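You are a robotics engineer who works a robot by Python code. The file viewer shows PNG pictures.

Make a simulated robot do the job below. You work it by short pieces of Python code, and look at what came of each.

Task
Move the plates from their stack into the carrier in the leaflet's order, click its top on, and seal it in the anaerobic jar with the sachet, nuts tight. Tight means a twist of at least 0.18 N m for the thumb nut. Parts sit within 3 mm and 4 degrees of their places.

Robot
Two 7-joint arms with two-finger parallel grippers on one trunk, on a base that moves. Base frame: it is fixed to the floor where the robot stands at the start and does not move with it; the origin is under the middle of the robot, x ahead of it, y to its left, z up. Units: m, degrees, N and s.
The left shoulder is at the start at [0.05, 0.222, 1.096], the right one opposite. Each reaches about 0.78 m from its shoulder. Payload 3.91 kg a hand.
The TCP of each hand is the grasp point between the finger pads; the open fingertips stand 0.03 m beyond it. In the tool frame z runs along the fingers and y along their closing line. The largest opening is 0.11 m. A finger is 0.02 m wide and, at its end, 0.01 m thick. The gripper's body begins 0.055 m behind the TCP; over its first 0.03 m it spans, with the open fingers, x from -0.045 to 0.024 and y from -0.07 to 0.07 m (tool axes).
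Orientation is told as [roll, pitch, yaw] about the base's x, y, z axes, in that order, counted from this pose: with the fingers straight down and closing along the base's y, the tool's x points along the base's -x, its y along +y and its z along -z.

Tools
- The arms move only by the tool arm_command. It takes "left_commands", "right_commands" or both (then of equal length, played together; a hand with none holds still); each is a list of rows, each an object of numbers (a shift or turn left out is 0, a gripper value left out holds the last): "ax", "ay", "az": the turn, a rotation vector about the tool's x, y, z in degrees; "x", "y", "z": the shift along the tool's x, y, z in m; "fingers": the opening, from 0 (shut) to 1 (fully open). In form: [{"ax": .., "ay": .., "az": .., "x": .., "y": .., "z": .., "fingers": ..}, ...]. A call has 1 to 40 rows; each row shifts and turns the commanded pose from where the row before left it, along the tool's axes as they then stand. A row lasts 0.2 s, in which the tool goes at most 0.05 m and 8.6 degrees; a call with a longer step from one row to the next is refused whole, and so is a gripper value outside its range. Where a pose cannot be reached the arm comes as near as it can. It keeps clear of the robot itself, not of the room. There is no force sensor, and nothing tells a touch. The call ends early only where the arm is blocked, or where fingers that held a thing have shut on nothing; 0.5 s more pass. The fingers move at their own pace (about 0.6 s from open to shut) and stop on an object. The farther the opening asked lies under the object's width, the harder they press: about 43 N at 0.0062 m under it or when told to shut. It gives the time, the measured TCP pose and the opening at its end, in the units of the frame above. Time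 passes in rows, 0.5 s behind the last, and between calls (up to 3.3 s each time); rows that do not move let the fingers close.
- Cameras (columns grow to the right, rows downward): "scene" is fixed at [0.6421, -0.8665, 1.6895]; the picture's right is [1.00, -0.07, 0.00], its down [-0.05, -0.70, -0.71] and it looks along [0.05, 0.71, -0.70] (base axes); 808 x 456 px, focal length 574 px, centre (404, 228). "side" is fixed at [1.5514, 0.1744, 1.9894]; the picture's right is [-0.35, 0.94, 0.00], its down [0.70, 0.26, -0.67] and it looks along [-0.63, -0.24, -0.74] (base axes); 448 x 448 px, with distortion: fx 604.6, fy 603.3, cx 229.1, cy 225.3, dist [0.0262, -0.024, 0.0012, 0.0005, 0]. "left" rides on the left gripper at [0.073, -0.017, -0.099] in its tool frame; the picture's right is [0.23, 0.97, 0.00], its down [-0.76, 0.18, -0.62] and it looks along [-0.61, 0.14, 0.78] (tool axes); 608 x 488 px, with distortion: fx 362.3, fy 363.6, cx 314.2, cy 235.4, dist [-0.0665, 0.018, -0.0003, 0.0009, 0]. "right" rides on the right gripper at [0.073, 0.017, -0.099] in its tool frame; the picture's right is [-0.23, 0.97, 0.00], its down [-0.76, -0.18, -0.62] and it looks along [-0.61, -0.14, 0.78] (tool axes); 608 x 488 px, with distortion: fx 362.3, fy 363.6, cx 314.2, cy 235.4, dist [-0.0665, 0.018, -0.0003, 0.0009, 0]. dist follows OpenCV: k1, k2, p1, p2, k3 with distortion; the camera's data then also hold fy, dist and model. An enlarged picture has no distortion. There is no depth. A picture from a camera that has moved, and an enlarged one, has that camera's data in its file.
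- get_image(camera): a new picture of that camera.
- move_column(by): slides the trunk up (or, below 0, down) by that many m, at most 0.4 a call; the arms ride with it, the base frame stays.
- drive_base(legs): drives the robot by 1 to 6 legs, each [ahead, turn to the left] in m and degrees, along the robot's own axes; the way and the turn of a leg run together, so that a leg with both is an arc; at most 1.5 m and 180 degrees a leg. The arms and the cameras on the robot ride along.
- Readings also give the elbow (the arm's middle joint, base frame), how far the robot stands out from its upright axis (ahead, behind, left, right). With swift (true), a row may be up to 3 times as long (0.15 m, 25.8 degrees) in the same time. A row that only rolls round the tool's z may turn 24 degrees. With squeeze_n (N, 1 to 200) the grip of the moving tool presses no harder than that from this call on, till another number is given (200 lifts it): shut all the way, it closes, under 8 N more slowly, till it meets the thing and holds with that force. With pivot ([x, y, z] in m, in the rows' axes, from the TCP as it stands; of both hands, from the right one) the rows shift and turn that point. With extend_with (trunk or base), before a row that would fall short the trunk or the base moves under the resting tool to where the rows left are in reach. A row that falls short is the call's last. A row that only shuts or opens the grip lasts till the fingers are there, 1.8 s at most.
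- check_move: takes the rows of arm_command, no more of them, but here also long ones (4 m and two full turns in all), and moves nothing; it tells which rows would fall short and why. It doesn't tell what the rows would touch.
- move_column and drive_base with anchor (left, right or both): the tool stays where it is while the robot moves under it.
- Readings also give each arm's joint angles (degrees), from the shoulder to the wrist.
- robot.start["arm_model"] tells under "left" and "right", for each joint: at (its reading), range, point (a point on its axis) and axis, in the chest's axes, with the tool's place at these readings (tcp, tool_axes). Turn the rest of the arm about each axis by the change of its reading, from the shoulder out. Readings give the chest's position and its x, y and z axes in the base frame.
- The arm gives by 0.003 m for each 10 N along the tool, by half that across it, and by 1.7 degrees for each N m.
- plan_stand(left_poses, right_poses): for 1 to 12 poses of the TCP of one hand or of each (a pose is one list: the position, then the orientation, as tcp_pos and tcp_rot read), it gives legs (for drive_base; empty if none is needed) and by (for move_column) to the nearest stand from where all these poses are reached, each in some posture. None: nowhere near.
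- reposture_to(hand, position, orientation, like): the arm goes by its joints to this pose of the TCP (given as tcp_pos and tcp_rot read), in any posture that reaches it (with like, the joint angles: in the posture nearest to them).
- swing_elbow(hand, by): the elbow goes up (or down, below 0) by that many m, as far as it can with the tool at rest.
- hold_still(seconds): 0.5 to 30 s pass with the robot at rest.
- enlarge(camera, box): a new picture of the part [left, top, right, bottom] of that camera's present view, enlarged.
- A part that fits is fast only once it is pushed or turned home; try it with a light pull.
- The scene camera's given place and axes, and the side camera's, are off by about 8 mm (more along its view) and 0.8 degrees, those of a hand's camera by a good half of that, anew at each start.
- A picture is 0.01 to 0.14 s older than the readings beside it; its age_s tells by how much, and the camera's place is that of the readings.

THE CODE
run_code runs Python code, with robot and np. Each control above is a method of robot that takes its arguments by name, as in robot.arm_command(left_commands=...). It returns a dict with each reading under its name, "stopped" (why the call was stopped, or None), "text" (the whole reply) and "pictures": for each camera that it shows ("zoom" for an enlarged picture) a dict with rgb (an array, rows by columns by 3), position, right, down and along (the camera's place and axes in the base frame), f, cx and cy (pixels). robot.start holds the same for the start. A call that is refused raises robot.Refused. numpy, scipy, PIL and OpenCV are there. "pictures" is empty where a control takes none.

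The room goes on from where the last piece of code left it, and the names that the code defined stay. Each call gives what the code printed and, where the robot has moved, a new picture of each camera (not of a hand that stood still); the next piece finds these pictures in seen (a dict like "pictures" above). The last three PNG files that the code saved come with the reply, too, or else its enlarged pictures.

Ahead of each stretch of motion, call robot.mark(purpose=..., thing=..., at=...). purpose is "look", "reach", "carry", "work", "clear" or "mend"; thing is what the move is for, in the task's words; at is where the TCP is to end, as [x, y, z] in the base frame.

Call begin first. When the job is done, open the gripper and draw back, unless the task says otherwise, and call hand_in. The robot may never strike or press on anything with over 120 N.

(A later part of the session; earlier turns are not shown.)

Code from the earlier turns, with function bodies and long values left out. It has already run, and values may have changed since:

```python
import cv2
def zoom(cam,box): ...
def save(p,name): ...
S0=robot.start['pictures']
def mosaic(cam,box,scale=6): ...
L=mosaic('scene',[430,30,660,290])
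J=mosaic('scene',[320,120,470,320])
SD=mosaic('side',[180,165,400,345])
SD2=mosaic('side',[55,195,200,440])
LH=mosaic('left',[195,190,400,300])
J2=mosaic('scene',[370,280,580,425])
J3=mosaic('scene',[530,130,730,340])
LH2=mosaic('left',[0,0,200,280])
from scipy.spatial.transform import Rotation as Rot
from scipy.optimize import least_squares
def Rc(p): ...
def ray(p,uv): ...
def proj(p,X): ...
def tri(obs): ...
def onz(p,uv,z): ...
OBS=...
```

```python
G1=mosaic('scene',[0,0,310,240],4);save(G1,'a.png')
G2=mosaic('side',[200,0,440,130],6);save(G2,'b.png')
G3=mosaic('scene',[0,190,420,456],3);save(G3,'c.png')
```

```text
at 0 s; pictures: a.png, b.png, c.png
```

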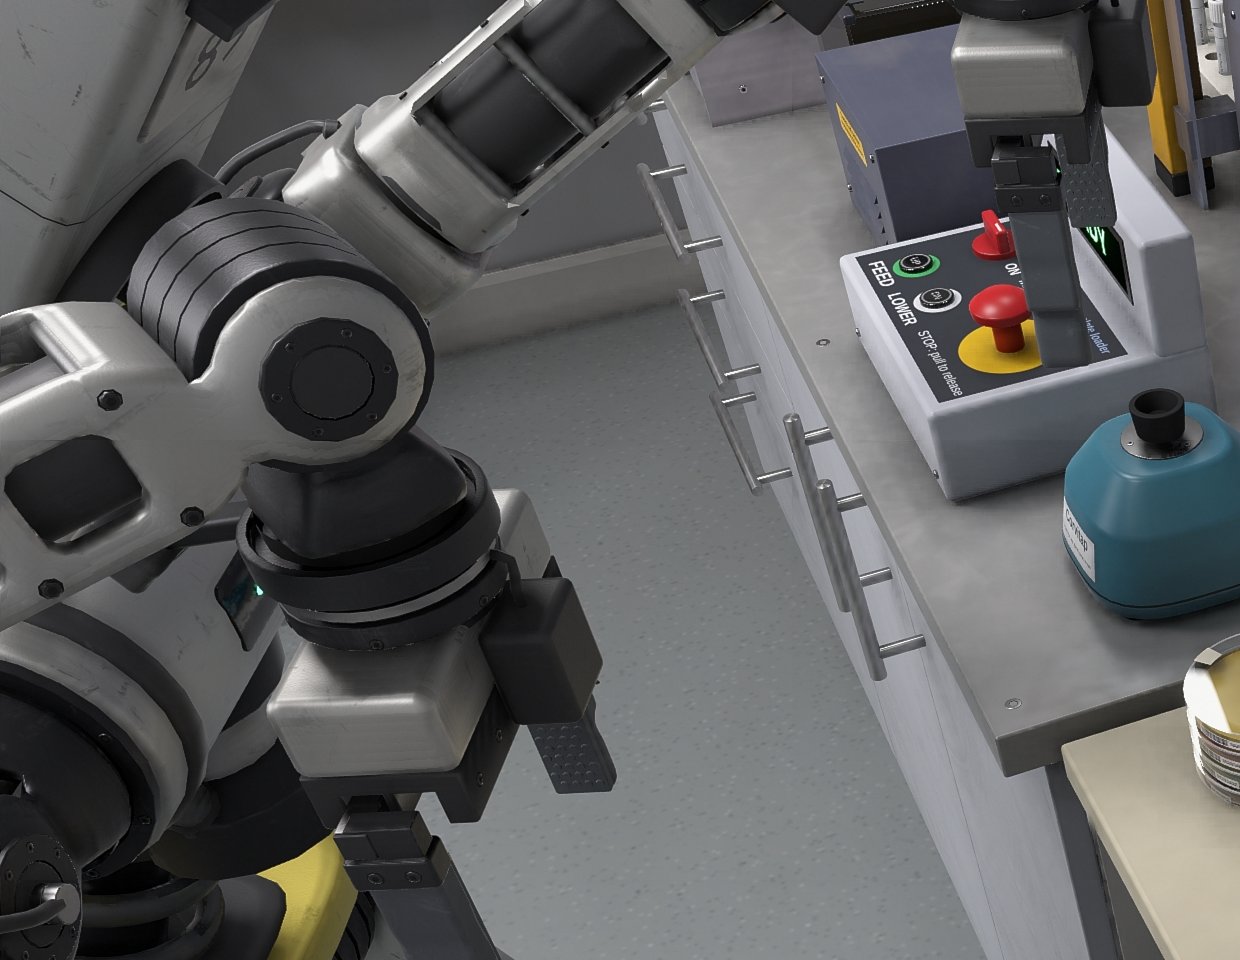

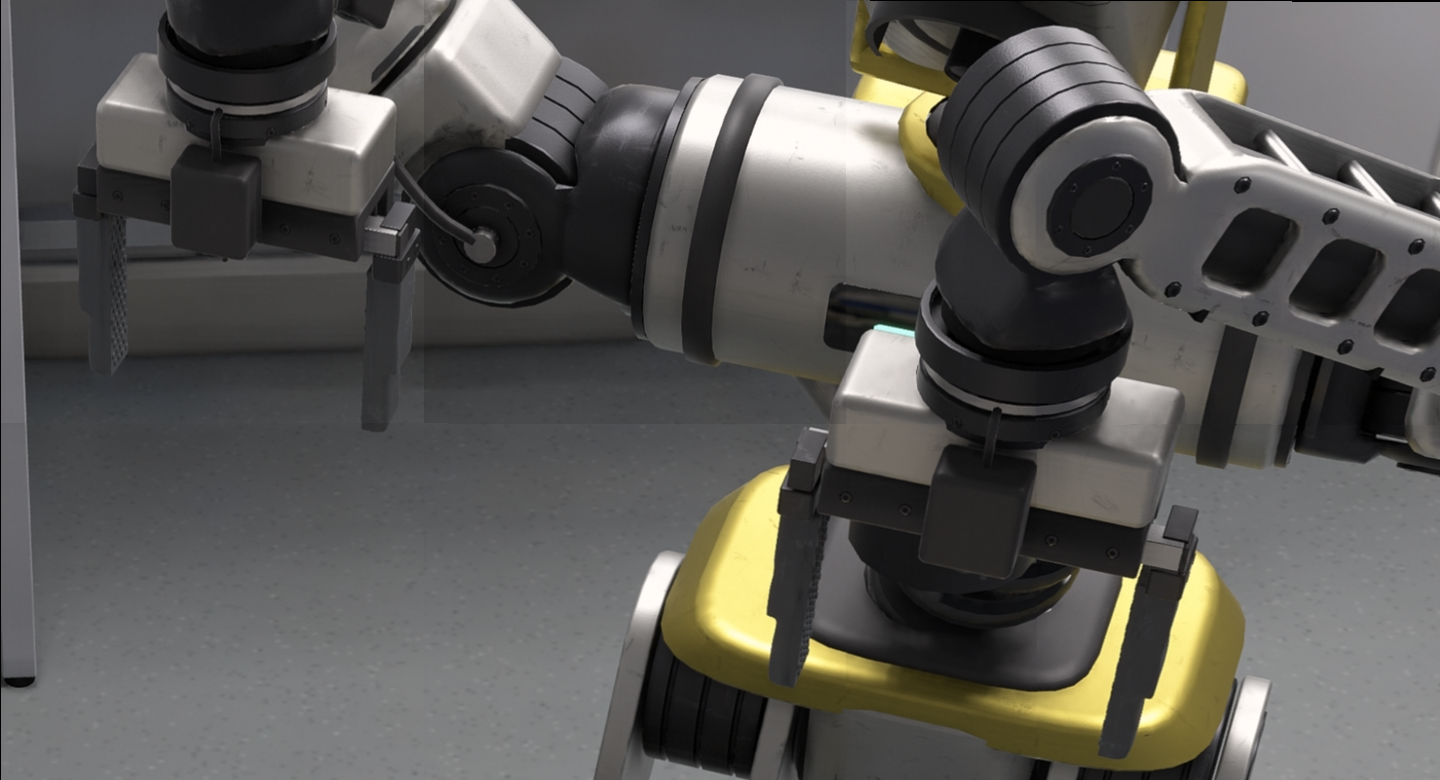

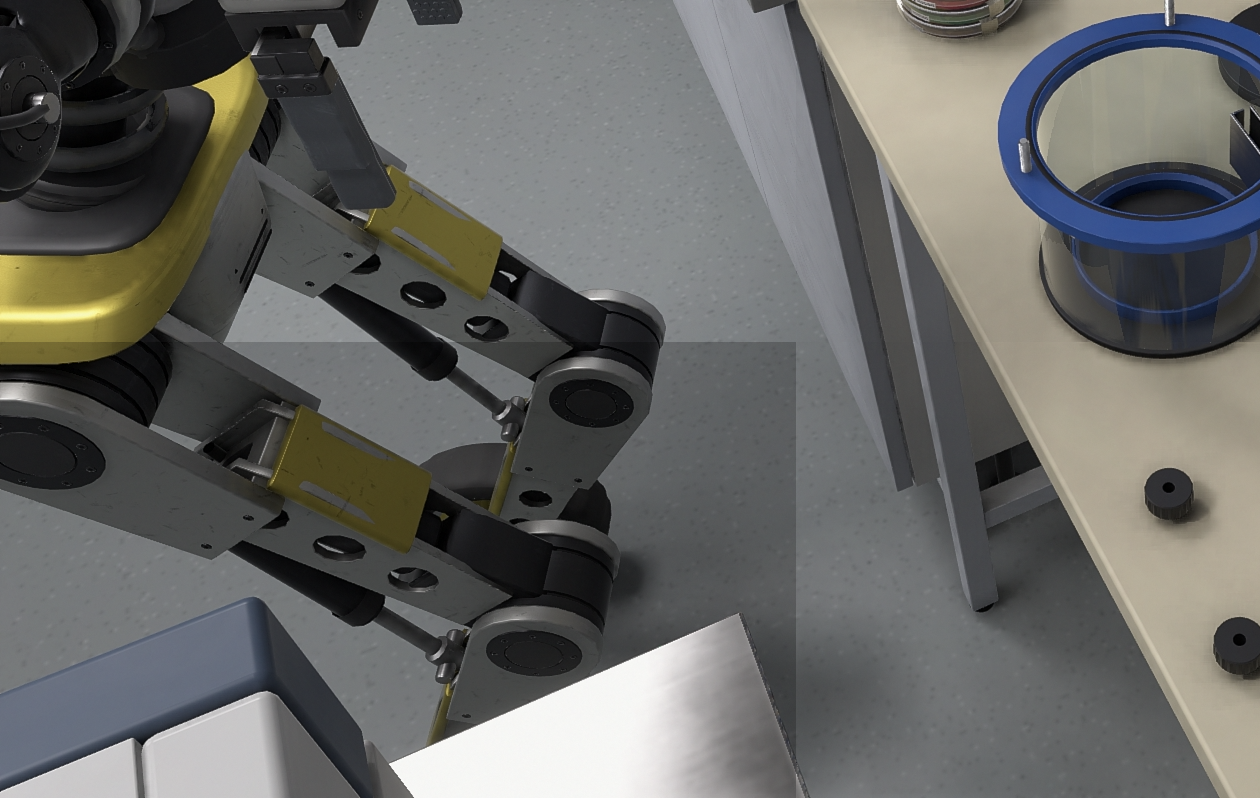

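```python
for m,c in [(G1,'scene'),(G3,'scene'),(G2,'side')]: m['cam']=c
R0=np.diag([-1.,1,-1])
def Rtool(rpy): return Rot.from_euler('xyz',rpy,degrees=True).as_matrix()@R0
def rpy(R): return Rot.from_matrix(R@R0.T).as_euler('xyz',degrees=True)
CAL={c:np.zeros(6) for c in ['scene','side','left','right']}
def cor(p,cal=None):
    e=(cal or CAL)[p['cam']];R=Rc(p);q=dict(p)
    q['position']=np.array(p['position'])+R@e[:3]
    R2=R@Rot.from_rotvec(e[3:]).as_matrix()
    q['right'],q['down'],q['along']=R2.T
    return q
tl=np.array([0.4608,0.0635,1.197]);tr=np.array([0.3017,-0.268,1.156])
KN=[(G1,(583.5,792.5),tr+[0,0.055,-0.03]),(G3,(367.5,208),tr+[0,-0.065,-0.03]),
    (G1,(1094.5,225.5),tl+[0,0.055,-0.03]),(G1,(1065,365.5),tl+[0,-0.065,-0.03]),
    (G2,(101,372),tr+[0.01,-0.06,-0.03]),(G2,(374,430),tr+[0.01,0.06,-0.03]),
    (G2,(783,685),tl+[0.01,-0.06,-0.03]),(G2,(1114,757),tl+[0.01,0.06,-0.03])]
EQZ=[['studL_top','studN_top','studR_top'],['studL_b','studN_b','studR_b'],['nut1','nut2','nut3'],['holeA','holeB','holeC'],['postN_a','postN_b','postL_a','postL_b'],['holder_a','holder_b','holder_c'],['sach_a','sach_b']]
def rerr(p,uv,X):
    c=(X-p['position'])@Rc(p)
    return (proj(p,X)[0]-uv)/p['f']*c[2]
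def BA(verbose=True):
    names=list(OBS);cams=list(CAL)
    x0=np.r_[np.concatenate([CAL[c] for c in cams]),np.concatenate([tri([(cor(p),uv) for p,uv in OBS[n]])[0] for n in names])]
    def un(x): return {c:x[6*i:6*i+6] for i,c in enumerate(cams)},{n:x[24+3*i:27+3*i] for i,n in enumerate(names)}
    def f(x):
        cal,P=un(x);r=[];cache={}
        def C(p):
            if id(p) not in cache: cache[id(p)]=cor(p,cal)
            return cache[id(p)]
        for c in cams:
            s=1 if c in('scene','side') else .55
            r+=list(cal[c][:3]/(np.array([.006,.006,.01])*s))+list(cal[c][3:]/(0.01*s))
        for n in names:
            for p,uv in OBS[n]: r+=list(rerr(C(p),uv,P[n])/(0.0004 if p['cam'] in('scene','side') else 0.001))
        for p,uv,X in KN: r+=list(rerr(C(p),uv,X)/0.001)
        for g in EQZ:
            z=np.array([P[n][2] for n in g]);r+=list((z-z.mean())/0.0002)
        return np.array(r)
    s=least_squares(f,x0,loss='soft_l1',x_scale=0.001)
    cal,P=un(s.x);CAL.update(cal)
    if verbose:
        for c in cams: print(c,cal[c][:3]*1000,np.degrees(cal[c][3:]))
        for n in names: print(n,P[n],[np.round(rerr(cor(p),uv,P[n])*1000,1).tolist() for p,uv in OBS[n]])
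        print([np.round(rerr(cor(p),uv,X)*1000,1).tolist() for p,uv,X in KN])
    return P
PT=BA()
```

```text
scene [-6.364   2.206  11.5116] [-0.2838 -0.248   0.032 ]
side [ 1.7523 -2.2742  1.6406] [ 0.0343 -0.1878 -0.0911]
left [-1.819  -2.3668 -4.534 ] [ 0.3491 -0.0691 -0.0044]
right [0. 0. 0.] [0. 0. 0.]
studL_top [ 0.6604 -0.0737  1.0032] [[-0.0, 0.2], [0.1, 0.1]]
studL_b [ 0.6604 -0.0737  0.9805] [[-0.1, -0.2], [-0.2, 0.1]]
studN_top [ 0.5745 -0.1911  1.0031] [[0.0, -0.0], [0.1, -0.0], [-0.4, 0.4]]
studN_b [ 0.5744 -0.1909  0.9805] [[-0.0, -0.1], [-0.1, 0.0], [0.3, -0.3]]
studR_top [ 0.7192 -0.207   1.0031] [[0.1, -0.0], [-0.0, -0.1]]
studR_b [ 0.7193 -0.2069  0.9805] [[0.1, 0.1], [0.1, -0.0]]
nut3 [0.768  0.2159 0.8762] [[0.2, 0.1], [0.1, -0.2], [0.6, -0.3]]
topknob [0.7507 0.0189 0.898 ] [[-0.1, -0.1], [-0.1, 0.1], [-0.0, -0.2]]
sach_a [0.6844 0.201  0.9341] [[0.1, -0.9], [-0.1, -0.2], [-0.4, -0.2]]
sach_b [0.7007 0.165  0.9343] [[-0.2, 0.6], [0.1, 0.3], [-0.2, 0.6]]
nut1 [ 0.6763 -0.4279  0.8762] [[0.0, -0.1], [-0.0, -0.1]]
nut2 [ 0.6447 -0.3358  0.8762] [[0.0, 0.1], [0.1, 0.0]]
holeA [ 0.7833 -0.3726  0.8661] [[0.0, 0.0], [0.0, -0.0]]
holeB [ 0.8115 -0.2299  0.8661] [[0.1, 0.1], [0.1, -0.0]]
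holeC [ 0.9211 -0.3257  0.8661] [[0.1, 0.0], [0.1, -0.0]]
lidknob [ 0.8385 -0.3092  0.9024] [[-0.1, -0.1], [-0.1, 0.1]]
postN_a [ 1.0439 -0.2458  0.9291] [[-0.2, -0.0], [-0.1, 0.1]]
postN_b [ 1.0473 -0.2547  0.9291] [[-0.1, 0.0], [-0.0, 0.1]]
postL_a [ 1.0953 -0.1822  0.9291] [[-0.2, -0.0], [-0.2, 0.1]]
postL_b [ 1.1058 -0.1833  0.9291] [[0.6, -0.1], [0.2, -0.4]]
standcorner [ 1.1136 -0.1283  0.8598] [[-0.1, -0.0], [-0.1, 0.0]]
leafTR [ 1.0758 -0.1449  1.1233] [[0.1, 0.0], [0.1, -0.0]]
holder_a [0.6664 0.2041 0.8817] [[-0.1, -0.2], [-0.2, 0.1], [0.2, -0.0]]
holder_b [0.6901 0.1503 0.8818] [[0.0, 0.0], [-0.0, 0.0], [0.3, -0.3]]
holder_c [0.7192 0.1616 0.8817] [[0.3, 0.3], [0.5, -0.3], [-0.5, 0.2]]
[[-0.2, -0.0], [0.0, -0.0], [-0.6, 0.0], [0.4, 0.1], [0.8, 0.1], [-0.9, -0.1], [0.7, -0.3], [-0.7, 0.2]]
at 0 s; pictures: none, as the robot has not moved
```

```python
def Z(cam,box):
    z=zoom(cam,box);z['cam']=cam;return z
def circ_fit(views,x0,fixz=None,fixr=None):
    def f(x):
        z=fixz if fixz is not None else x[2];r=fixr if fixr is not None else x[3]
        return [np.linalg.norm(onz(cor(p),uv,z)[:2]-x[:2])-r for p,pts in views for uv in pts]+[(x[2]-z),(x[3]-r)]
    s=least_squares(f,x0,loss='soft_l1',f_scale=0.0003);return s.x,np.round(np.std(s.fun)*1000,2)
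A1=Z('scene',[275,150,365,210]);A2=Z('side',[315,190,390,265])
print('stack top',circ_fit([(A1,[(405,52),(221,160),(552,152),(370,260),(300,253),(470,240),(320,68),(500,77)]),(A2,[(215,85),(105,160),(335,175),(225,247),(290,232),(170,237)])],[.5,.1,.92,.045]))
print('carrier base',circ_fit([(J3,[(443,955),(560,855),(700,893),(775,963),(670,1125),(560,1094),(765,1100)]),(SD2,[(554,1150),(385,1310),(450,1025),(300,1080),(500,1262),(290,1280)])],[1.09,-.23,.86,.052]))
print('top disc',circ_fit([(J,[(675,415),(828,515),(790,455),(570,438)]),(SD,[(655,656),(519,765),(807,778),(672,890),(570,852),(760,862)])],[.75,.02,.87,.055]))
print('flange',circ_fit([(J,[(76,680),(728,680),(400,446),(400,908),(200,507),(600,505)]),(SD,[(74,280),(563,272),(320,455),(320,100)])],[.65,-.157,.98,.097]))
print('flange in',circ_fit([(J,[(146,670),(660,670),(400,488),(400,851)]),(SD,[(125,280),(512,270),(320,413),(320,134)])],[.65,-.157,.98,.077]))
print('jar base',circ_fit([(J,[(158,940),(663,935),(410,1136),(250,1090),(570,1087)]),(SD,[(125,470),(511,468),(320,626)])],[.65,-.157,.86,.083]))
print('ring top',circ_fit([(J,[(410,767),(410,1043),(593,920),(226,915)]),(SD,[(315,342),(320,552),(181,455),(456,455)])],[.65,-.157,.87,.06]))
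print('lid',circ_fit([(J2,[(765,76),(467,315),(1138,385),(835,634),(600,545),(1000,155)]),(SD2,[(548,335),(280,550),(770,515),(500,729)])],[.84,-.31,.866,.097]))
print('lidknob',circ_fit([(J2,[(750,262),(881,266),(810,207)]),(SD2,[(469,470),(564,468),(518,428)])],[.84,-.31,.9,.018],fixz=0.9))
print('topknob',circ_fit([(J,[(637,462),(713,462)]),(SD,[(633,727),(703,728),(668,697)])],[.75,.02,.896,.013],fixz=0.896))
print('nut',circ_fit([(J2,[(207,739),(311,739),(259,694),(259,785)])],[.676,-.428,.8762,.013],fixz=0.8762))
def T(*o): return tri([(cor(p),uv) for p,uv in o])
print('postN base',T((J3,(501,1048)),(SD2,(401,1035))),onz(cor(SD2),(415,1035),0.8598))
print('postR top',T((J3,(866,900)),(SD2,(229,1136))),onz(cor(SD2),(219,1124),.9291),onz(cor(SD2),(268,1243),0.8598))
print('postL base',onz(cor(J3),(591,864),0.8598))
zt=0.8575
for n,(p,uv) in dict(NL=(SD,(1128,225)),NR=(SD2,(214,110)),FR=(SD2,(34,1415)),FR2=(J3,(1103,1160)),leafBL=(J,(677,247)),leafBR=(J3,(99,942))).items(): print(n,onz(cor(p),uv,zt))
for c in S0: S0[c]['cam']=c
print('leafTL',T((S0['scene'],(500,40)),(SD,(1310,891))))
print('counter corner',T((G1,(997,742)),(SD,(1165,172))))
print('steel corner',T((G3,(741,614)),(S0['side'],(177,152))))
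print('steel edge',onz(cor(S0['side']),(178,0),0.9))
print('table foot',onz(cor(G3),(985,607),0))
print('knee L',T((G3,(610,330)),(S0['side'],(372,207))))
print('knee R',T((G3,(570,570)),(S0['side'],(299,197))))
print('incub',T((G3,(255,600)),(S0['side'],(83,25))),onz(cor(S0['side']),(105,125),0.9))
print('pocket',T((J,(582,634)),(SD,(389,440))),T((J,(636,702)),(SD,(267,445))))
print('vortex',T((S0['scene'],(289,102)),(S0['left'],(551,114))))
```

```text
stack top (array([0.5148, 0.0981, 0.9143, 0.0457]), np.float64(0.8))
carrier base (array([ 1.0917, -0.2323,  0.86  ,  0.0515]), np.float64(1.08))
top disc (array([0.7505, 0.0192, 0.8692, 0.0539]), np.float64(0.51))
flange (array([ 0.6513, -0.1571,  0.9796,  0.0935]), np.float64(1.42))
flange in (array([ 0.6517, -0.1569,  0.9805,  0.0738]), np.float64(0.2))
jar base (array([ 0.6513, -0.1565,  0.8597,  0.0788]), np.float64(0.47))
ring top (array([ 0.6508, -0.1572,  0.8761,  0.0562]), np.float64(0.48))
lid (array([ 0.8386, -0.3093,  0.8653,  0.0936]), np.float64(0.77))
lidknob (array([ 0.8389, -0.3088,  0.9   ,  0.0181]), np.float64(0.59))
topknob (array([0.7507, 0.0191, 0.896 , 0.0132]), np.float64(0.38))
nut (array([ 0.6762, -0.428 ,  0.8762,  0.0129]), np.float64(0.27))
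postN base (array([ 1.0486, -0.254 ,  0.861 ]), [0.1, 0.1]) [ 1.0465 -0.25    0.8598]
postR top (array([ 1.1318, -0.2619,  0.9322]), [0.7, 0.7]) [ 1.1276 -0.2678  0.9291] [ 1.1322 -0.2601  0.8598]
postL base [ 1.1006 -0.1843  0.8598]
NL [0.3936 0.1224 0.8575]
NR [ 0.6834 -0.5348  0.8575]
FR [ 1.2102 -0.3026  0.8575]
FR2 [ 1.211  -0.3032  0.8575]
leafBL [0.7698 0.1841 0.8575]
leafBR [ 0.9405 -0.2028  0.8575]
leafTL (array([0.9061, 0.2387, 1.1224]), [0.1, 0.1])
counter corner (array([0.3555, 0.1303, 0.8558]), [1.2, 1.2])
steel corner (array([ 0.4258, -0.4058,  0.894 ]), [1.0, 1.0])
steel edge [-0.3362 -0.7409  0.9   ]
table foot [0.4495 0.099  0.    ]
knee L (array([0.1539, 0.1041, 0.5508]), [45.4, 45.4])
knee R (array([ 0.1698, -0.1285,  0.5407]), [35.3, 35.3])
incub (array([ 0.4121, -0.6159,  1.2479]), [25.4, 25.4]) [ 0.3969 -0.6418  0.9   ]
pocket (array([ 0.7034, -0.113 ,  0.949 ]), [5.1, 5.1]) (array([ 0.72  , -0.152 ,  0.9533]), [0.0, 0.0])
vortex (array([0.4467, 0.2891, 0.9633]), [0.7, 0.7])
at 0 s; pictures: 094_zoom.png, 095_zoom.png
```

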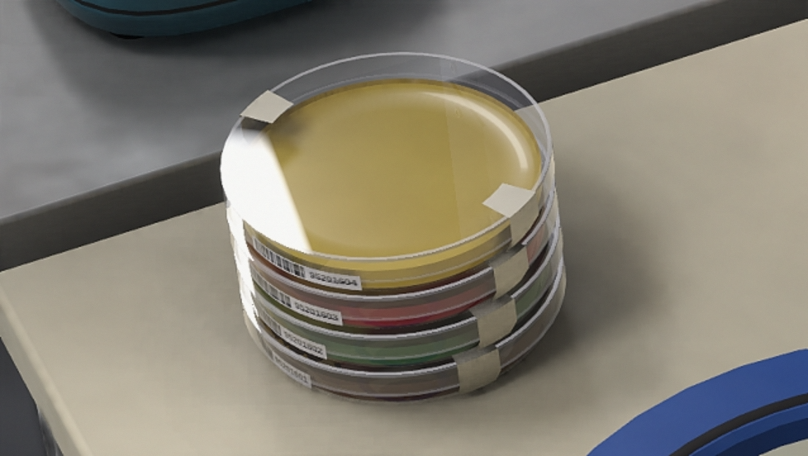

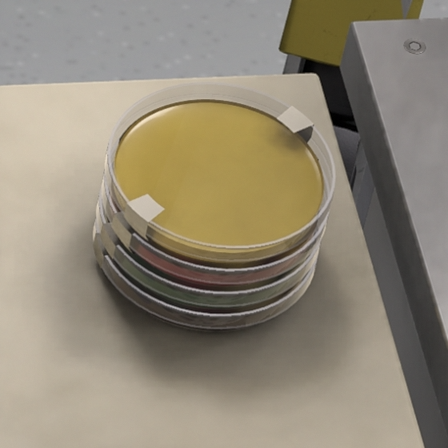

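```python
TH=23.8
U=np.array([np.cos(np.radians(TH)),np.sin(np.radians(TH)),0]);V=np.array([-U[1],U[0],0]);EZ=np.array([0,0,1.])
def uv2(u,v,z=0): return u*U+v*V+z*EZ
def touv(X): X=np.r_[X,0][:3];return np.array([X@U,X@V,X[2]])
AM=robot.start['arm_model']
def rod(a,t):
    K=np.array([[0,-a[2],a[1]],[a[2],0,-a[0]],[-a[1],a[0],0]]);return np.eye(3)+np.sin(t)*K+(1-np.cos(t))*K@K
def fk(h,q):
    m=AM[h];R=np.eye(3);t=np.zeros(3);pts=[]
    for i in range(7):
        a=np.array(m['axis'][i]);a/=np.linalg.norm(a);p=np.array(m['point'][i])
        pts.append(R@p+t)
        Ri=rod(a,np.radians(q[i]-m['at'][i]));t=t+R@(p-Ri@p);R=R@Ri
    return R@np.array(m['tcp'])+t,R@np.array(m['tool_axes']).T,pts
def Rz(d): return rod(EZ,np.radians(d))
def ik(h,X,R,stand,q0,w=0.002):
    c=np.array(stand[:3]);Rb=Rz(stand[3]);Xl=Rb.T@(X-c);Rl=Rb.T@R
    lo,hi=np.array(AM[h]['range']).T
    q0=np.clip(q0,lo+.5,hi-.5)
    def f(q):
        p,r,_=fk(h,q)
        return np.r_[(p-Xl)*100,Rot.from_matrix(r@Rl.T).as_rotvec()*20,w*(q-q0)]
    s=least_squares(f,q0,bounds=(lo,hi),max_nfev=60)
    p,r,pts=fk(h,s.x)
    return s.x,np.linalg.norm(s.fun[:6])*10,Rb@pts[3]+c
def tiltR(yaw,tilt,az):  # fingers lean toward azimuth az by tilt
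    ax=np.array([np.sin(np.radians(az)),-np.cos(np.radians(az)),0])
    return rod(ax,np.radians(tilt))@Rtool([0,0,yaw])
print(tiltR(-156,45,24)[:,2])
rp=[list(uv2(.845,-.651,.925))+list(rpy(tiltR(TH-180,40,TH))),[.5148,.0981,.89,0,0,-150],[.7505,.019,.905,0,0,-156],[.6514,-.157,1.13,0,0,-156],[.8386,-.309,.905,0,0,-156],[.676,-.428,.893,0,0,-156],[.5745,-.191,1.03,0,0,-156]]
lp=[[.5148,.0981,.93,0,0,55],list(uv2(.6,-.205,.905))+[0,0,24],[.768,.216,.893,0,0,-21+180],[.707,-.133,1.1,0,0,24],[.66,-.074,1.03,0,0,180]]
r=robot.plan_stand(left_poses=lp,right_poses=rp);print(r['text'])
print(touv([0.4258,-0.4058]),touv([0.3969,-0.6418]),touv([0.4467,0.2891]))
for pt in [(83,25),(98,55),(115,55),(114,92),(105,125)]:
    o,d=ray(cor(S0['side']),pt)
    print(pt,[touv(o+d*(z-o[2])/d[2]) for z in (0.9,1.1,1.3)])
save(mosaic('side',[0,0,220,180],4),'a.png')
```

```text
[ 0.646   0.2876 -0.7071]
legs: None
by: None
[ 0.2258 -0.5431  0.    ] [ 0.1042 -0.7474  0.    ] [0.5254 0.0843 0.    ]
(83, 25) [array([-0.4491, -0.8686,  0.9   ]), array([-0.0938, -0.7944,  1.1   ]), array([ 0.2616, -0.7203,  1.3   ])]
(98, 55) [array([-0.2588, -0.8001,  0.9   ]), array([ 0.0616, -0.7385,  1.1   ]), array([ 0.3821, -0.6769,  1.3   ])]
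(115, 55) [array([-0.256, -0.745,  0.9  ]), array([ 0.064 , -0.6936,  1.1   ]), array([ 0.3839, -0.6421,  1.3   ])]
(114, 92) [array([-0.0534, -0.7334,  0.9   ]), array([ 0.2294, -0.6841,  1.1   ]), array([ 0.5121, -0.6347,  1.3   ])]
(105, 125) [array([ 0.1041, -0.7473,  0.9   ]), array([ 0.358 , -0.6954,  1.1   ]), array([ 0.6118, -0.6435,  1.3   ])]
at 0 s; pictures: scene, side, a.png
```

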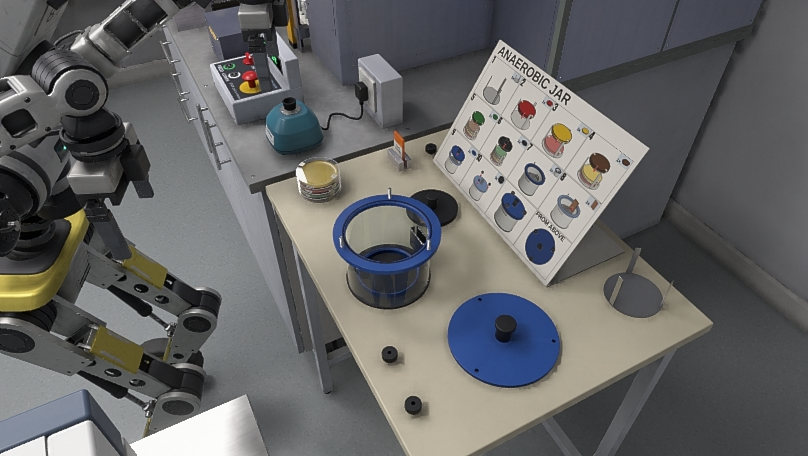

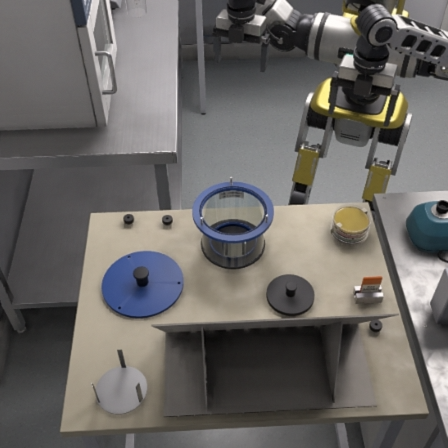

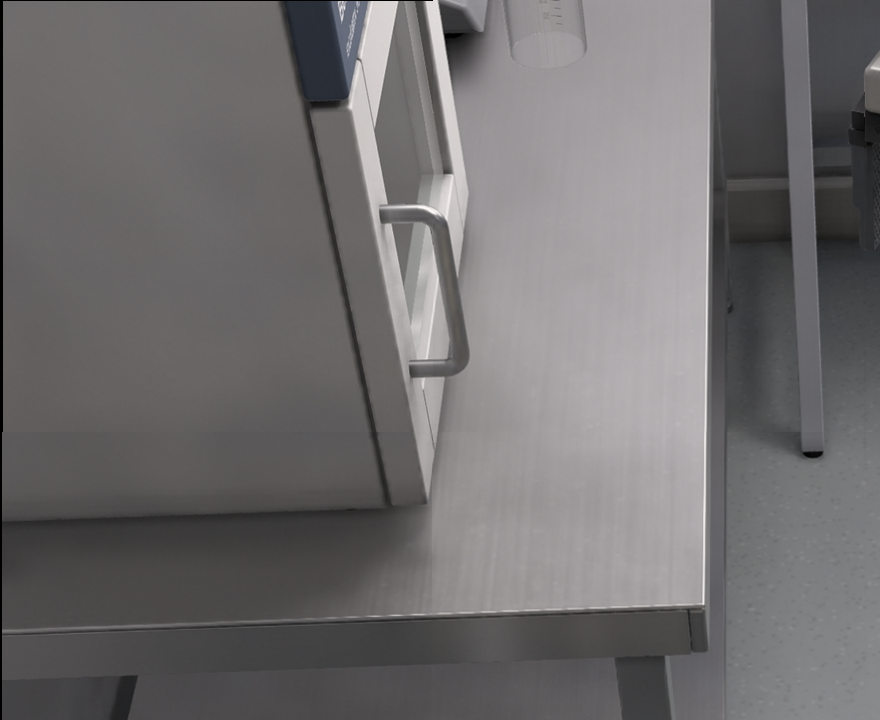

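```python
def legs_end(legs,p=(0,0,0)):
    x,y,h=p
    for a,t in legs:
        n=50
        for i in range(n):
            hh=np.radians(h+t/n/2);x+=a/n*np.cos(hh);y+=a/n*np.sin(hh);h+=t/n
    return x,y,h
def ps(**k):
    r=robot.plan_stand(**k)
    if r['legs'] is None: return None
    e=legs_end(r['legs']);return r['legs'],r['by'],touv(e[:2])[:2],e[2]
for i,p in enumerate(rp): print('r',i,ps(right_poses=[p]))
for i,p in enumerate(lp): print('l',i,ps(left_poses=[p]))
print(ps(right_poses=rp[1:]));print(ps(right_poses=rp[1:],left_poses=lp))
for t in (0,20,50,65,80): print(t,ps(right_poses=[list(uv2(.845,-.651,.925))+list(rpy(tiltR(TH-180,t,TH)))]))
print(ps(right_poses=[[1.0917,-.2323,.893,0,0,-156]]))
```

```text
r 0 ([[0.0, -33.7], [0.2704, 0.0], [0.0, 93.7]], 0.0, array([ 0.1453, -0.2281]), 60.00000000000003)
r 1 ([[0.075, 0.0], [0.0, 15.0]], 0.0, array([ 0.0686, -0.0303]), 15.000000000000014)
r 2 ([[0.075, 0.0], [0.0, 60.0]], 0.0, array([ 0.0686, -0.0303]), 60.00000000000006)
r 3 ([[0.0, -26.6], [0.1677, 0.0], [0.0, 41.6]], 0.0, array([ 0.1069, -0.1292]), 15.00000000000002)
r 4 ([[0.0, -33.7], [0.2704, 0.0], [0.0, 63.7]], 0.0, array([ 0.1453, -0.2281]), 30.000000000000046)
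r 5 ([[0.0, -33.7], [0.2704, 0.0], [0.0, 33.7]], 0.0, array([ 0.1453, -0.2281]), -5.995204332975845e-15)
r 6 ([[0.075, 0.0]], 0.0, array([ 0.0686, -0.0303]), 0.0)
l 0 ([[0.075, 0.0]], 0.0, array([ 0.0686, -0.0303]), 0.0)
l 1 ([[0.0, -26.6], [0.1677, 0.0], [0.0, 26.6]], 0.0, array([ 0.1069, -0.1292]), 0.0)
l 2 ([[0.0, -33.7], [0.2704, 0.0], [0.0, 18.7]], 0.0, array([ 0.1453, -0.2281]), -15.00000000000003)
l 3 ([[0.0, -33.7], [0.2704, 0.0], [0.0, 18.7]], 0.0, array([ 0.1453, -0.2281]), -15.00000000000003)
l 4 ([[0.0, -33.7], [0.2704, 0.0], [0.0, 33.7]], 0.0, array([ 0.1453, -0.2281]), -5.995204332975845e-15)
([[0.0, -33.7], [0.2704, 0.0], [0.0, 63.7]], 0.0, array([ 0.1453, -0.2281]), 30.000000000000046)
None
0 None
20 ([[0.0, -33.7], [0.2704, 0.0], [0.0, 93.7]], 0.0, array([ 0.1453, -0.2281]), 60.00000000000003)
50 ([[0.0, -33.7], [0.2704, 0.0], [0.0, 93.7]], 0.0, array([ 0.1453, -0.2281]), 60.00000000000003)
65 ([[0.0, -33.7], [0.2704, 0.0], [0.0, 93.7]], 0.0, array([ 0.1453, -0.2281]), 60.00000000000003)
80 ([[0.0, -33.7], [0.2704, 0.0], [0.0, 93.7]], 0.0, array([ 0.1453, -0.2281]), 60.00000000000003)
None
at 0 s; pictures: scene, side
```

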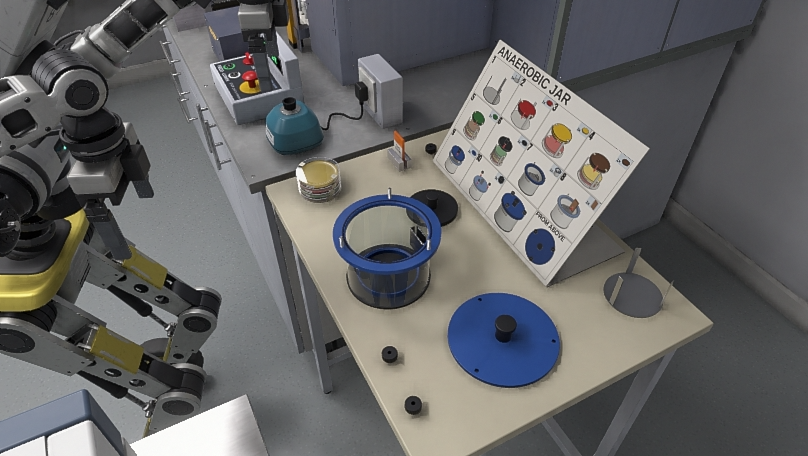

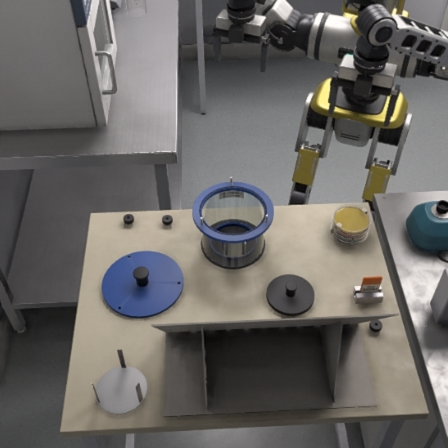

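```python
def ony(p,uv,y):
    o,d=ray(cor(p),uv);return o+d*(y-o[1])/d[1]
G4=mosaic('side',[270,70,430,220],6);G4['cam']='side';save(G4,'a.png')
for y in(-.19,-.16,-.13): print('kneeR hub',ony(G3,(533,655),y),'front',ony(G3,(605,660),y),'hip',ony(G3,(30,437),y),'pelvis corner',ony(G3,(150,335),y))
for y in(.07,.1,.13): print('kneeL hub',ony(G3,(590,402),y),'wheel',ony(G3,(610,510),y+.05),'pelvis',ony(G3,(268,100),y))
LEG=mosaic('right',[420,0,608,160],4);LEG['cam']='right';save(LEG,'b.png')
```

```text
kneeR hub [ 0.163  -0.19    0.4773] front [ 0.2131 -0.19    0.463 ] hip [-0.0611 -0.19    0.7839] pelvis corner [ 0.0514 -0.19    0.8765]
kneeR hub [ 0.1418 -0.16    0.4234] front [ 0.1942 -0.16    0.4085] hip [-0.0923 -0.16    0.7438] pelvis corner [ 0.0252 -0.16    0.8405]
kneeR hub [ 0.1206 -0.13    0.3695] front [ 0.1752 -0.13    0.3539] hip [-0.1236 -0.13    0.7036] pelvis corner [-0.001  -0.13    0.8045]
kneeL hub [0.1477 0.07   0.4411] wheel [0.0956 0.12   0.1956] pelvis [0.0157 0.07   0.8195]
kneeL hub [0.1319 0.1    0.4011] wheel [0.079  0.15   0.1501] pelvis [-0.0044  0.1     0.7918]
kneeL hub [0.1161 0.13   0.3612] wheel [0.0624 0.18   0.1047] pelvis [-0.0244  0.13    0.764 ]
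at 0 s; pictures: a.png, b.png
```

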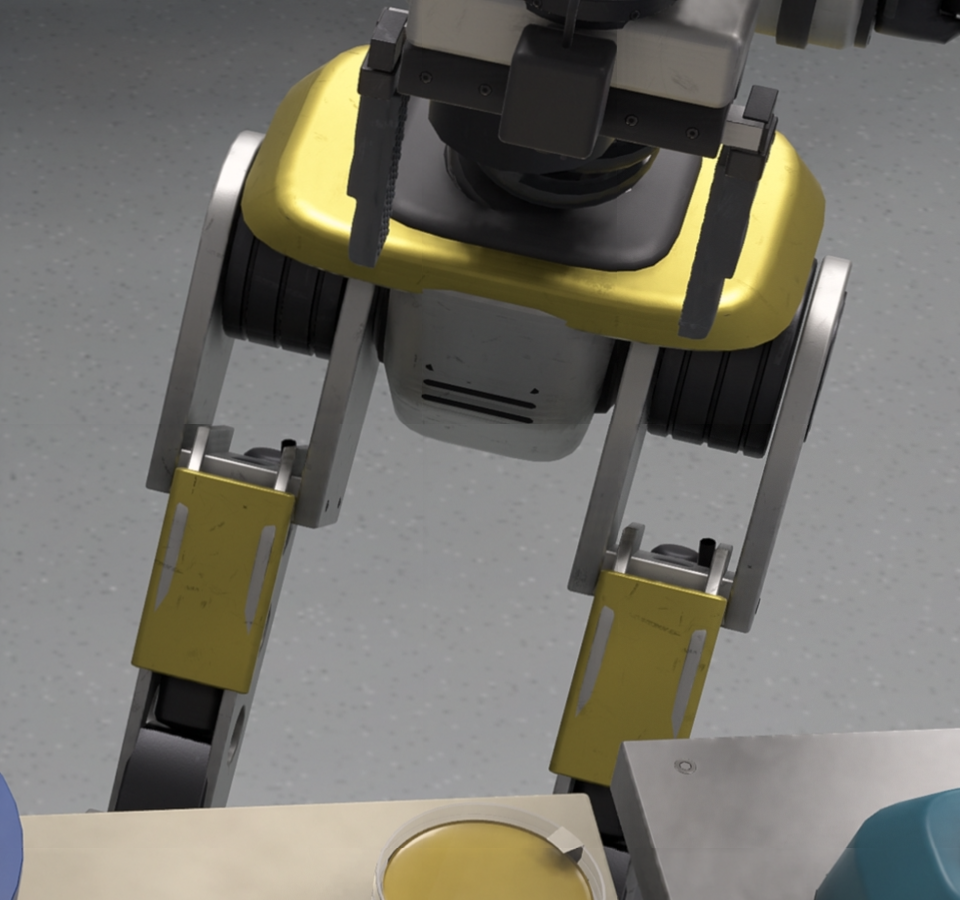

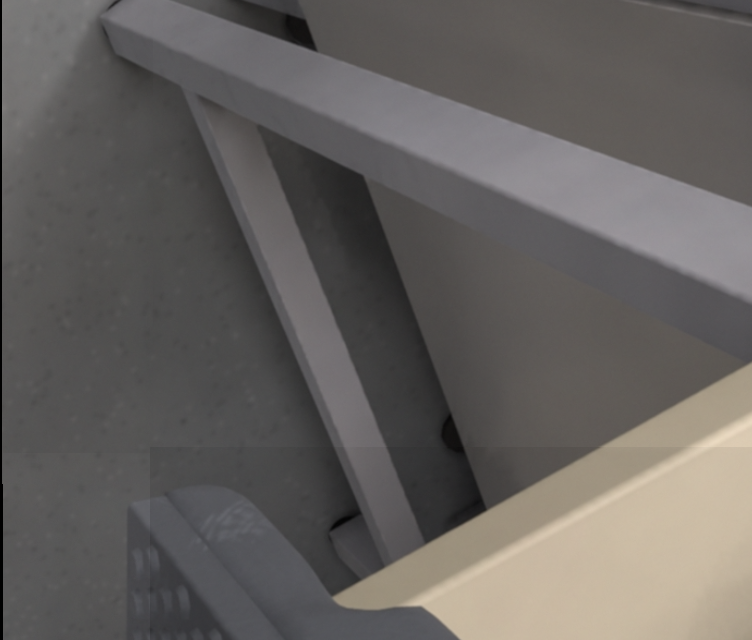

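```python
from scipy.ndimage import map_coordinates,gaussian_filter
def circle(c,r,n=180,a0=0,a1=360):
    t=np.radians(np.linspace(a0,a1,n));return np.c_[c[0]+r*np.cos(t),c[1]+r*np.sin(t),np.full(n,c[2])]
def overlay(p,sets,s=1):
    im=cv2.resize(p['rgb'],None,fx=s,fy=s,interpolation=cv2.INTER_CUBIC);cols=[(255,0,0),(0,255,0),(0,255,255),(255,0,255),(255,255,0)]
    for i,X in enumerate(sets):
        for q in (proj(cor(p),X)+.5)*s-.5:
            if abs(q).max()<1e4: cv2.circle(im,(int(round(q[0])),int(round(q[1]))),1 if len(np.atleast_2d(X))>8 else 3,cols[i%5],-1)
    return im
def hcat(ims):
    H=max(i.shape[0] for i in ims);return np.hstack([np.pad(i,((0,H-i.shape[0]),(0,0),(0,0))) for i in ims])
ST=np.array([0.5148,0.0981])
sets=[circle([*ST,0.8575+0.0142*k],0.0455,72) for k in range(5)]
save(overlay(A1,sets,2)[60:860,400:1200],'a.png');save(overlay(A2,sets,2)[120:700,150:720],'b.png')
for nm,uv,z in [('Y',(522,205),.9143),('Y2',(256,103),.9143),('R',(507,257),.9001),('G',(494,307),.8859),('B',(476,353),.8717)]:
    d=onz(cor(A1),uv,z)[:2]-ST;print(nm,np.degrees(np.arctan2(d[1],d[0])),np.linalg.norm(d))
for uv in [(262,602),(262,692)]:
    o,d=ray(cor(G3),uv);print([touv(o+d*(z-o[2])/d[2]) for z in (1.2,1.25,1.3)])
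goal=uv2(.195,-.24);hg=TH-6
s=least_squares(lambda x:np.array(legs_end([[.05,x[0]],[x[1],hg-x[0]]]))[:2]-goal[:2],[-55,.28]);legs=[[.05,float(s.x[0])],[float(s.x[1]),float(hg-s.x[0])]];print(legs)
for k in np.linspace(0,1,9):
    x,y,h=legs_end([legs[0],[legs[1][0]*k,legs[1][1]*k]])
    print(touv([x,y])[:2],round(h-TH),[touv(np.array([x,y,0])+Rz(h)@np.array(p))[:2] for p in ([.076,-.442,0],[.2,-.16,0],[.2,.16,0],[-.29,-.2,0])])
```

```text
Y -32.83897048339116 0.04517359294440801
Y2 145.51645078144824 0.04571088552716852
R -41.96261206967703 0.04395110255966191
G -50.37140242197006 0.04375005045449007
B -59.28149084057081 0.0423985659826726
[array([ 0.1   , -0.6655,  1.2   ]), array([ 0.1141, -0.7049,  1.25  ]), array([ 0.1282, -0.7442,  1.3   ])]
[array([ 0.0966, -0.6971,  1.2   ]), array([ 0.111 , -0.7331,  1.25  ]), array([ 0.1255, -0.7692,  1.3   ])]
[[0.05, -69.317083818821], [0.28981770582298744, 87.117083818821]]
[ 0.0246 -0.0401] -93 [array([-0.4209, -0.0919]), array([-0.146 , -0.2311]), array([ 0.1735, -0.2485]), array([-0.1593,  0.2604])]
[ 0.0261 -0.0762] -82 [array([-0.4016, -0.2113]), array([-0.1054, -0.296 ]), array([ 0.2116, -0.2527]), array([-0.2113,  0.1841])]
[ 0.0343 -0.1114] -71 [array([-0.3601, -0.3249]), array([-0.0533, -0.3521]), array([ 0.2499, -0.2497]), array([-0.248 ,  0.0993])]
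[ 0.0491 -0.1444] -60 [array([-0.2979, -0.4286]), array([ 0.0086, -0.3973]), array([ 0.2869, -0.2395]), array([-0.2679,  0.0092])]
[ 0.0699 -0.1741] -50 [array([-0.2172, -0.5186]), array([ 0.0778, -0.4301]), array([ 0.3214, -0.2225]), array([-0.2705, -0.0831])]
[ 0.0958 -0.1993] -39 [array([-0.121 , -0.5918]), array([ 0.152 , -0.4491]), array([ 0.3519, -0.1993]), array([-0.2556, -0.1742])]
[ 0.1261 -0.2191] -28 [array([-0.0127, -0.6456]), array([ 0.2285, -0.4538]), array([ 0.3776, -0.1707]), array([-0.2237, -0.2609])]
[ 0.1595 -0.2328] -17 [array([ 0.1039, -0.6778]), array([ 0.3044, -0.444 ]), array([ 0.3974, -0.1378]), array([-0.1761, -0.3399])]
[ 0.195 -0.24 ] -6 [array([ 0.2244, -0.6875]), array([ 0.3772, -0.42  ]), array([ 0.4106, -0.1018]), array([-0.1143, -0.4086])]
at 0 s; pictures: a.png, b.png
```

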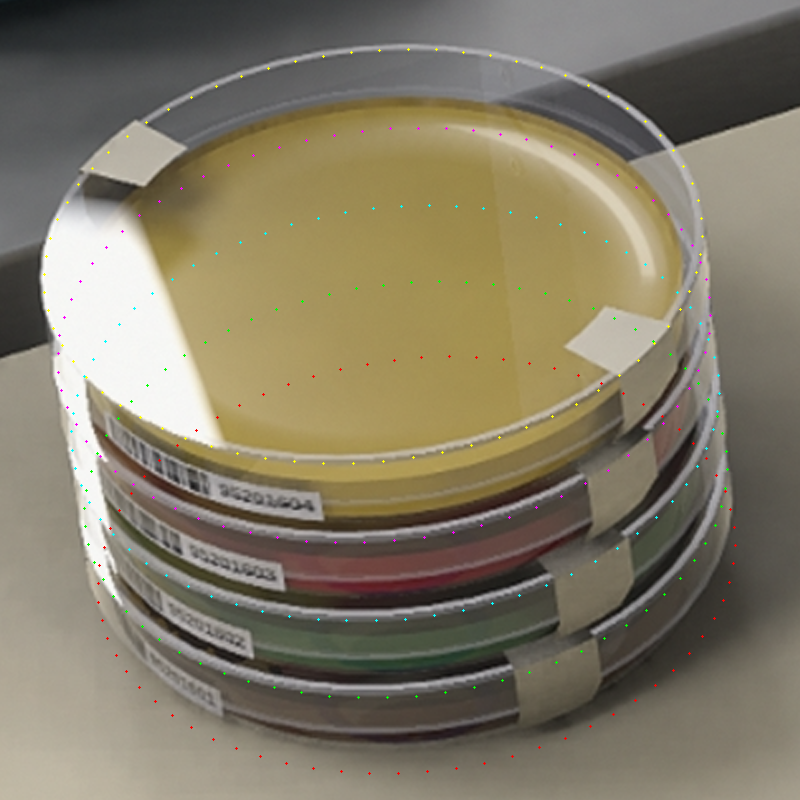

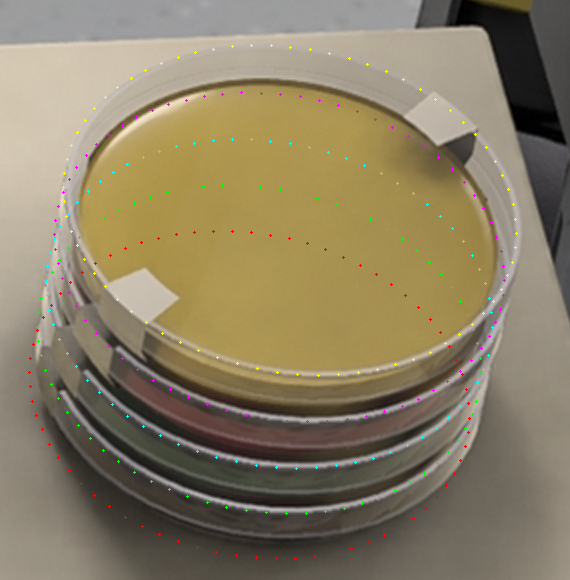

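```python
def edgepts(p,c,r,arcs=((0,360),),w=6,kind='edge',step=4):
    if 'sm' not in p: p['sm']=np.stack([gaussian_filter(p['rgb'][...,k].astype(float),0.9) for k in range(3)])
    q=cor(p);out=[];H,W=p['rgb'].shape[:2]
    for a0,a1 in arcs:
        n=int((a1-a0)/step)+1
        P=proj(q,circle(c,r,n,a0,a1));P2=proj(q,circle(c,r,n,a0+.1,a1+.1))
        for a,b in zip(P,P2):
            if not(w+2<a[0]<W-w-2 and w+2<a[1]<H-w-2): continue
            t=(b-a)/np.linalg.norm(b-a);nn=np.array([-t[1],t[0]]);s=np.arange(-w,w+.01,.25)
            xy=a+s[:,None]*nn
            I=np.array([map_coordinates(ch,[xy[:,1],xy[:,0]],order=1) for ch in p['sm']])
            g=I.sum(0) if kind=='ridge' else np.linalg.norm(np.gradient(I,axis=1),axis=0)
            g=gaussian_filter(g,2);k=g.argmax()
            if 0<k<len(s)-1: out.append(xy[k])
    return out
def efit(views,x0,fixz=None,fixr=None,w=6,kind='edge',step=4):
    x=np.array(x0,float)
    for ww in (w,max(2,w/2)):
        vs=[(p,edgepts(p,x[:3],x[3],arcs,ww,kind,step)) for p,arcs in views]
        rs=[ray(cor(p),uv) for p,pts in vs for uv in pts];O=np.array([a for a,b in rs]);D=np.array([b for a,b in rs])
        def f(x):
            z=fixz if fixz is not None else x[2];r=fixr if fixr is not None else x[3]
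            X=O+D*((z-O[:,2])/D[:,2])[:,None]
            return np.r_[np.linalg.norm(X[:,:2]-x[:2],axis=1)-r,x[2]-z,x[3]-r]
        s=least_squares(f,x,loss='cauchy',f_scale=0.0003,x_scale=0.001);x=s.x
    return x,round(float(np.median(abs(s.fun)))*1000,2),len(rs)
print('Y',efit([(A1,[(-120,140)]),(A2,[(-20,130)])],[*ST,.9143,.0455],kind='ridge'))
for n,z in [('R',.9005),('G',.8867),('B',.8729)]:
    print(n,efit([(A1,[(-130,-70),(-35,-10)]),(A2,[(-25,90)])],[*ST,z,.0455],kind='ridge',w=4))
    print(n,efit([(A1,[(-130,-70),(-35,-10)]),(A2,[(-25,90)])],[*ST,z,.0455],kind='ridge',w=4,fixr=.0455))
print('carrier top face',efit([(J3,[(-20,70),(90,190)]),(SD2,[(0,360)])],[1.0917,-.2323,.86,.0515],w=4))
print('carrier bottom',efit([(J3,[(215,300)]),(SD2,[(-10,70)])],[1.0917,-.2323,.858,.0515],w=3,fixr=.052))
print('top far edge',efit([(J,[(10,150)]),(SD,[(110,280)])],[.7505,.0192,.8692,.054],w=5))
print('top near edge',efit([(J,[(-70,-10)]),(SD,[(-70,90)])],[.7505,.0192,.8585,.054],w=5,fixr=.054))
print('flange',efit([(J,[(-10,180)]),(SD,[(105,290)])],[.6514,-.1572,.9805,.0935],w=6))
print('lid',efit([(J2,[(-10,160)]),(SD2,[(125,300)])],[.8386,-.3093,.8661,.0935],w=6))
```

```text
Y (array([0.5146, 0.0988, 0.9145, 0.0452]), 0.01, 102)
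R (array([0.5144, 0.0991, 0.9002, 0.0451]), 0.03, 51)
R (array([0.5144, 0.099 , 0.9007, 0.0455]), 0.07, 51)
G (array([0.5146, 0.0988, 0.8864, 0.0453]), 0.01, 50)
G (array([0.5146, 0.0987, 0.8867, 0.0455]), 0.1, 50)
B (array([0.5144, 0.0992, 0.8721, 0.045 ]), 0.01, 50)
B (array([0.5143, 0.0991, 0.8727, 0.0455]), 0.06, 49)
carrier top face (array([ 1.0918, -0.2325,  0.8609,  0.0519]), 0.07, 134)
carrier bottom (array([ 1.0906, -0.2322,  0.8581,  0.052 ]), 0.15, 24)
top far edge (array([0.7506, 0.019 , 0.8687, 0.0543]), 0.03, 79)
top near edge (array([0.7511, 0.019 , 0.8586, 0.054 ]), 0.09, 56)
flange (array([ 0.6514, -0.1571,  0.98  ,  0.0938]), 0.13, 95)
lid (array([ 0.8385, -0.3094,  0.8656,  0.0938]), 0.01, 87)
at 0 s; pictures: none, as the robot has not moved
```

```python
ST=np.array([0.5145,0.0989]);ZT=0.8581;PH=0.0141
goal=uv2(.195,-.245);hg=TH-6
s=least_squares(lambda x:np.array(legs_end([[.05,x[0]],[x[1],hg-x[0]]]))[:2]-goal[:2],[-55,.28]);legs=[[.05,round(float(s.x[0]),1)],[round(float(s.x[1]),4),round(float(hg-s.x[0]),1)]]
robot.mark(purpose='reach',thing='carrier',at=[float(a) for a in goal+Rz(hg)@np.array([.3016,-.268,1.276])])
r=robot.move_column(by=0.12);print(r['text'])
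if not r['stopped']:
    r=robot.drive_base(legs=legs);print(r['text'])
RD=r
```

```text
t: 2.0
left_tcp_pos: [0.4612, 0.0644, 1.3159]
left_tcp_rot: [0.0, -0.1, 0.1]
left_opening: 0.1101
left_joint angles: [122.9, 11.7, -85.4, 59.5, -66.0, 115.0, -125.3]
left_elbow: [0.2975, 0.2628, 1.3769]
right_tcp_pos: [0.3027, -0.2673, 1.2751]
right_tcp_rot: [0.0, 0.1, 0.0]
right_opening: 0.1101
right_joint angles: [-2.6, 130.7, 35.0, 112.7, -40.6, 96.6, -140.1]
right_elbow: [0.0757, -0.4407, 1.4185]
trunk travel left (down, up): [-0.458, 0.025]
robot x, y, heading: [0.0009, -0.0022, 0.0]
stands out: [0.509, 0.293, 0.328, 0.515]
chest position: [0.0003, -0.0014, 1.2154]
chest axes: [[1.0, 0.0, -0.0002], [0.0, 1.0, 0.0001], [0.0002, -0.0001, 1.0]]
t: 13.5
left_tcp_pos: [0.6991, 0.0161, 1.3176]
left_tcp_rot: [0.0, 0.0, 13.5]
left_opening: 0.1101
left_joint angles: [123.0, 11.6, -85.3, 59.3, -66.0, 115.1, -125.4]
left_elbow: [0.4946, 0.1752, 1.3805]
right_tcp_pos: [0.6215, -0.3415, 1.2755]
right_tcp_rot: [0.1, 0.1, 13.4]
right_opening: 0.1101
right_joint angles: [-2.6, 130.8, 35.1, 112.6, -40.5, 96.7, -140.1]
right_elbow: [0.4383, -0.5637, 1.4115]
trunk travel left (down, up): [-0.457, 0.025]
robot x, y, heading: [0.2641, -0.1529, 13.7]
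stands out: [0.509, 0.293, 0.328, 0.515]
chest position: [0.265, -0.1512, 1.2163]
chest axes: [[0.9728, 0.2315, 0.0], [-0.2315, 0.9728, 0.0], [0.0, 0.0, 1.0]]
stopped in leg 2: the robot was blocked (the scanner: something stands in the base's way); the commanded pose is now the measured one
at 13 s; pictures: scene, right, left, side
```

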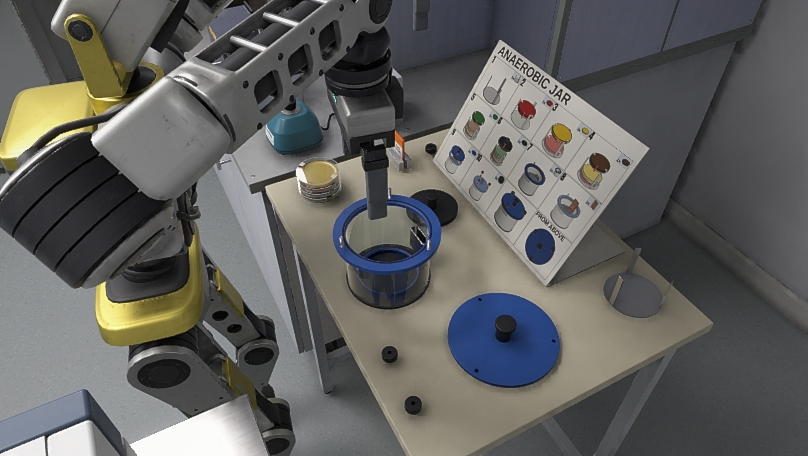

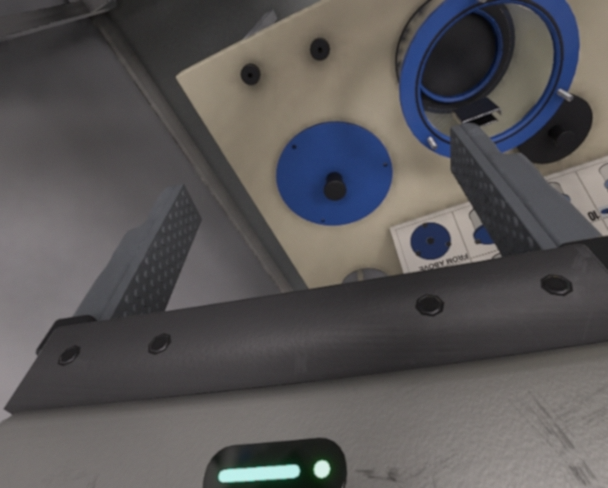

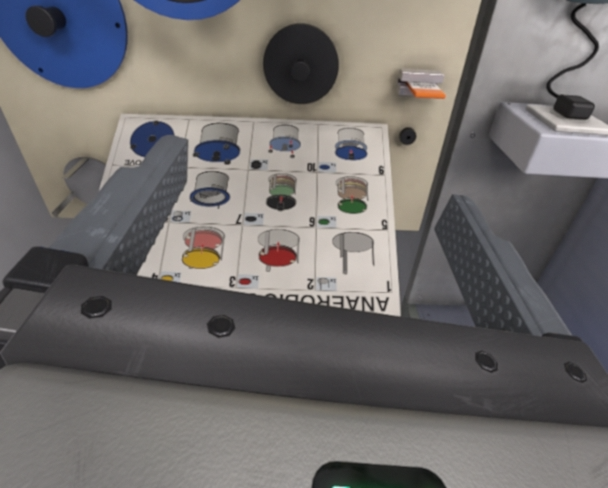

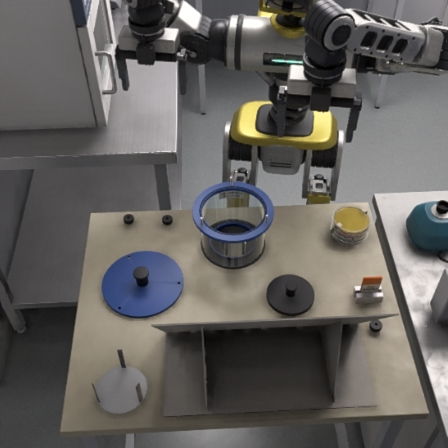

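```python
def M(cam,box,scale=6):
    m=mosaic(cam,box,scale);m['cam']=cam;return m
RH1=M('right',[170,0,608,290],3);save(RH1,'a.png')
LH3=M('left',[0,0,470,230],3);save(LH3,'b.png')
PK=Z('right',[425,75,526,156]);save(cv2.resize(PK['rgb'],None,fx=2,fy=2,interpolation=cv2.INTER_CUBIC),'c.png')
for h,m in(('right',RH1),('left',LH3)):
    R=Rtool(RD[h+'_tcp_rot']);print(R.T@(m['position']-RD[h+'_tcp_pos']),R.T@Rc(m))
r=robot.get_image(camera='right');print(r['text'],r.keys())
```

```text
[ 0.0728  0.0156 -0.0985] [[-0.2282 -0.7601 -0.6084]
 [ 0.9736 -0.1762 -0.1451]
 [ 0.0031 -0.6254  0.7803]]
[ 0.0726 -0.0162 -0.0985] [[ 0.2273 -0.7623 -0.606 ]
 [ 0.9738  0.1767  0.143 ]
 [-0.0019 -0.6226  0.7825]]
taken dict_keys(['stopped', 'text', 'taken', 'pictures'])
at 13 s; pictures: a.png, b.png, c.png
```

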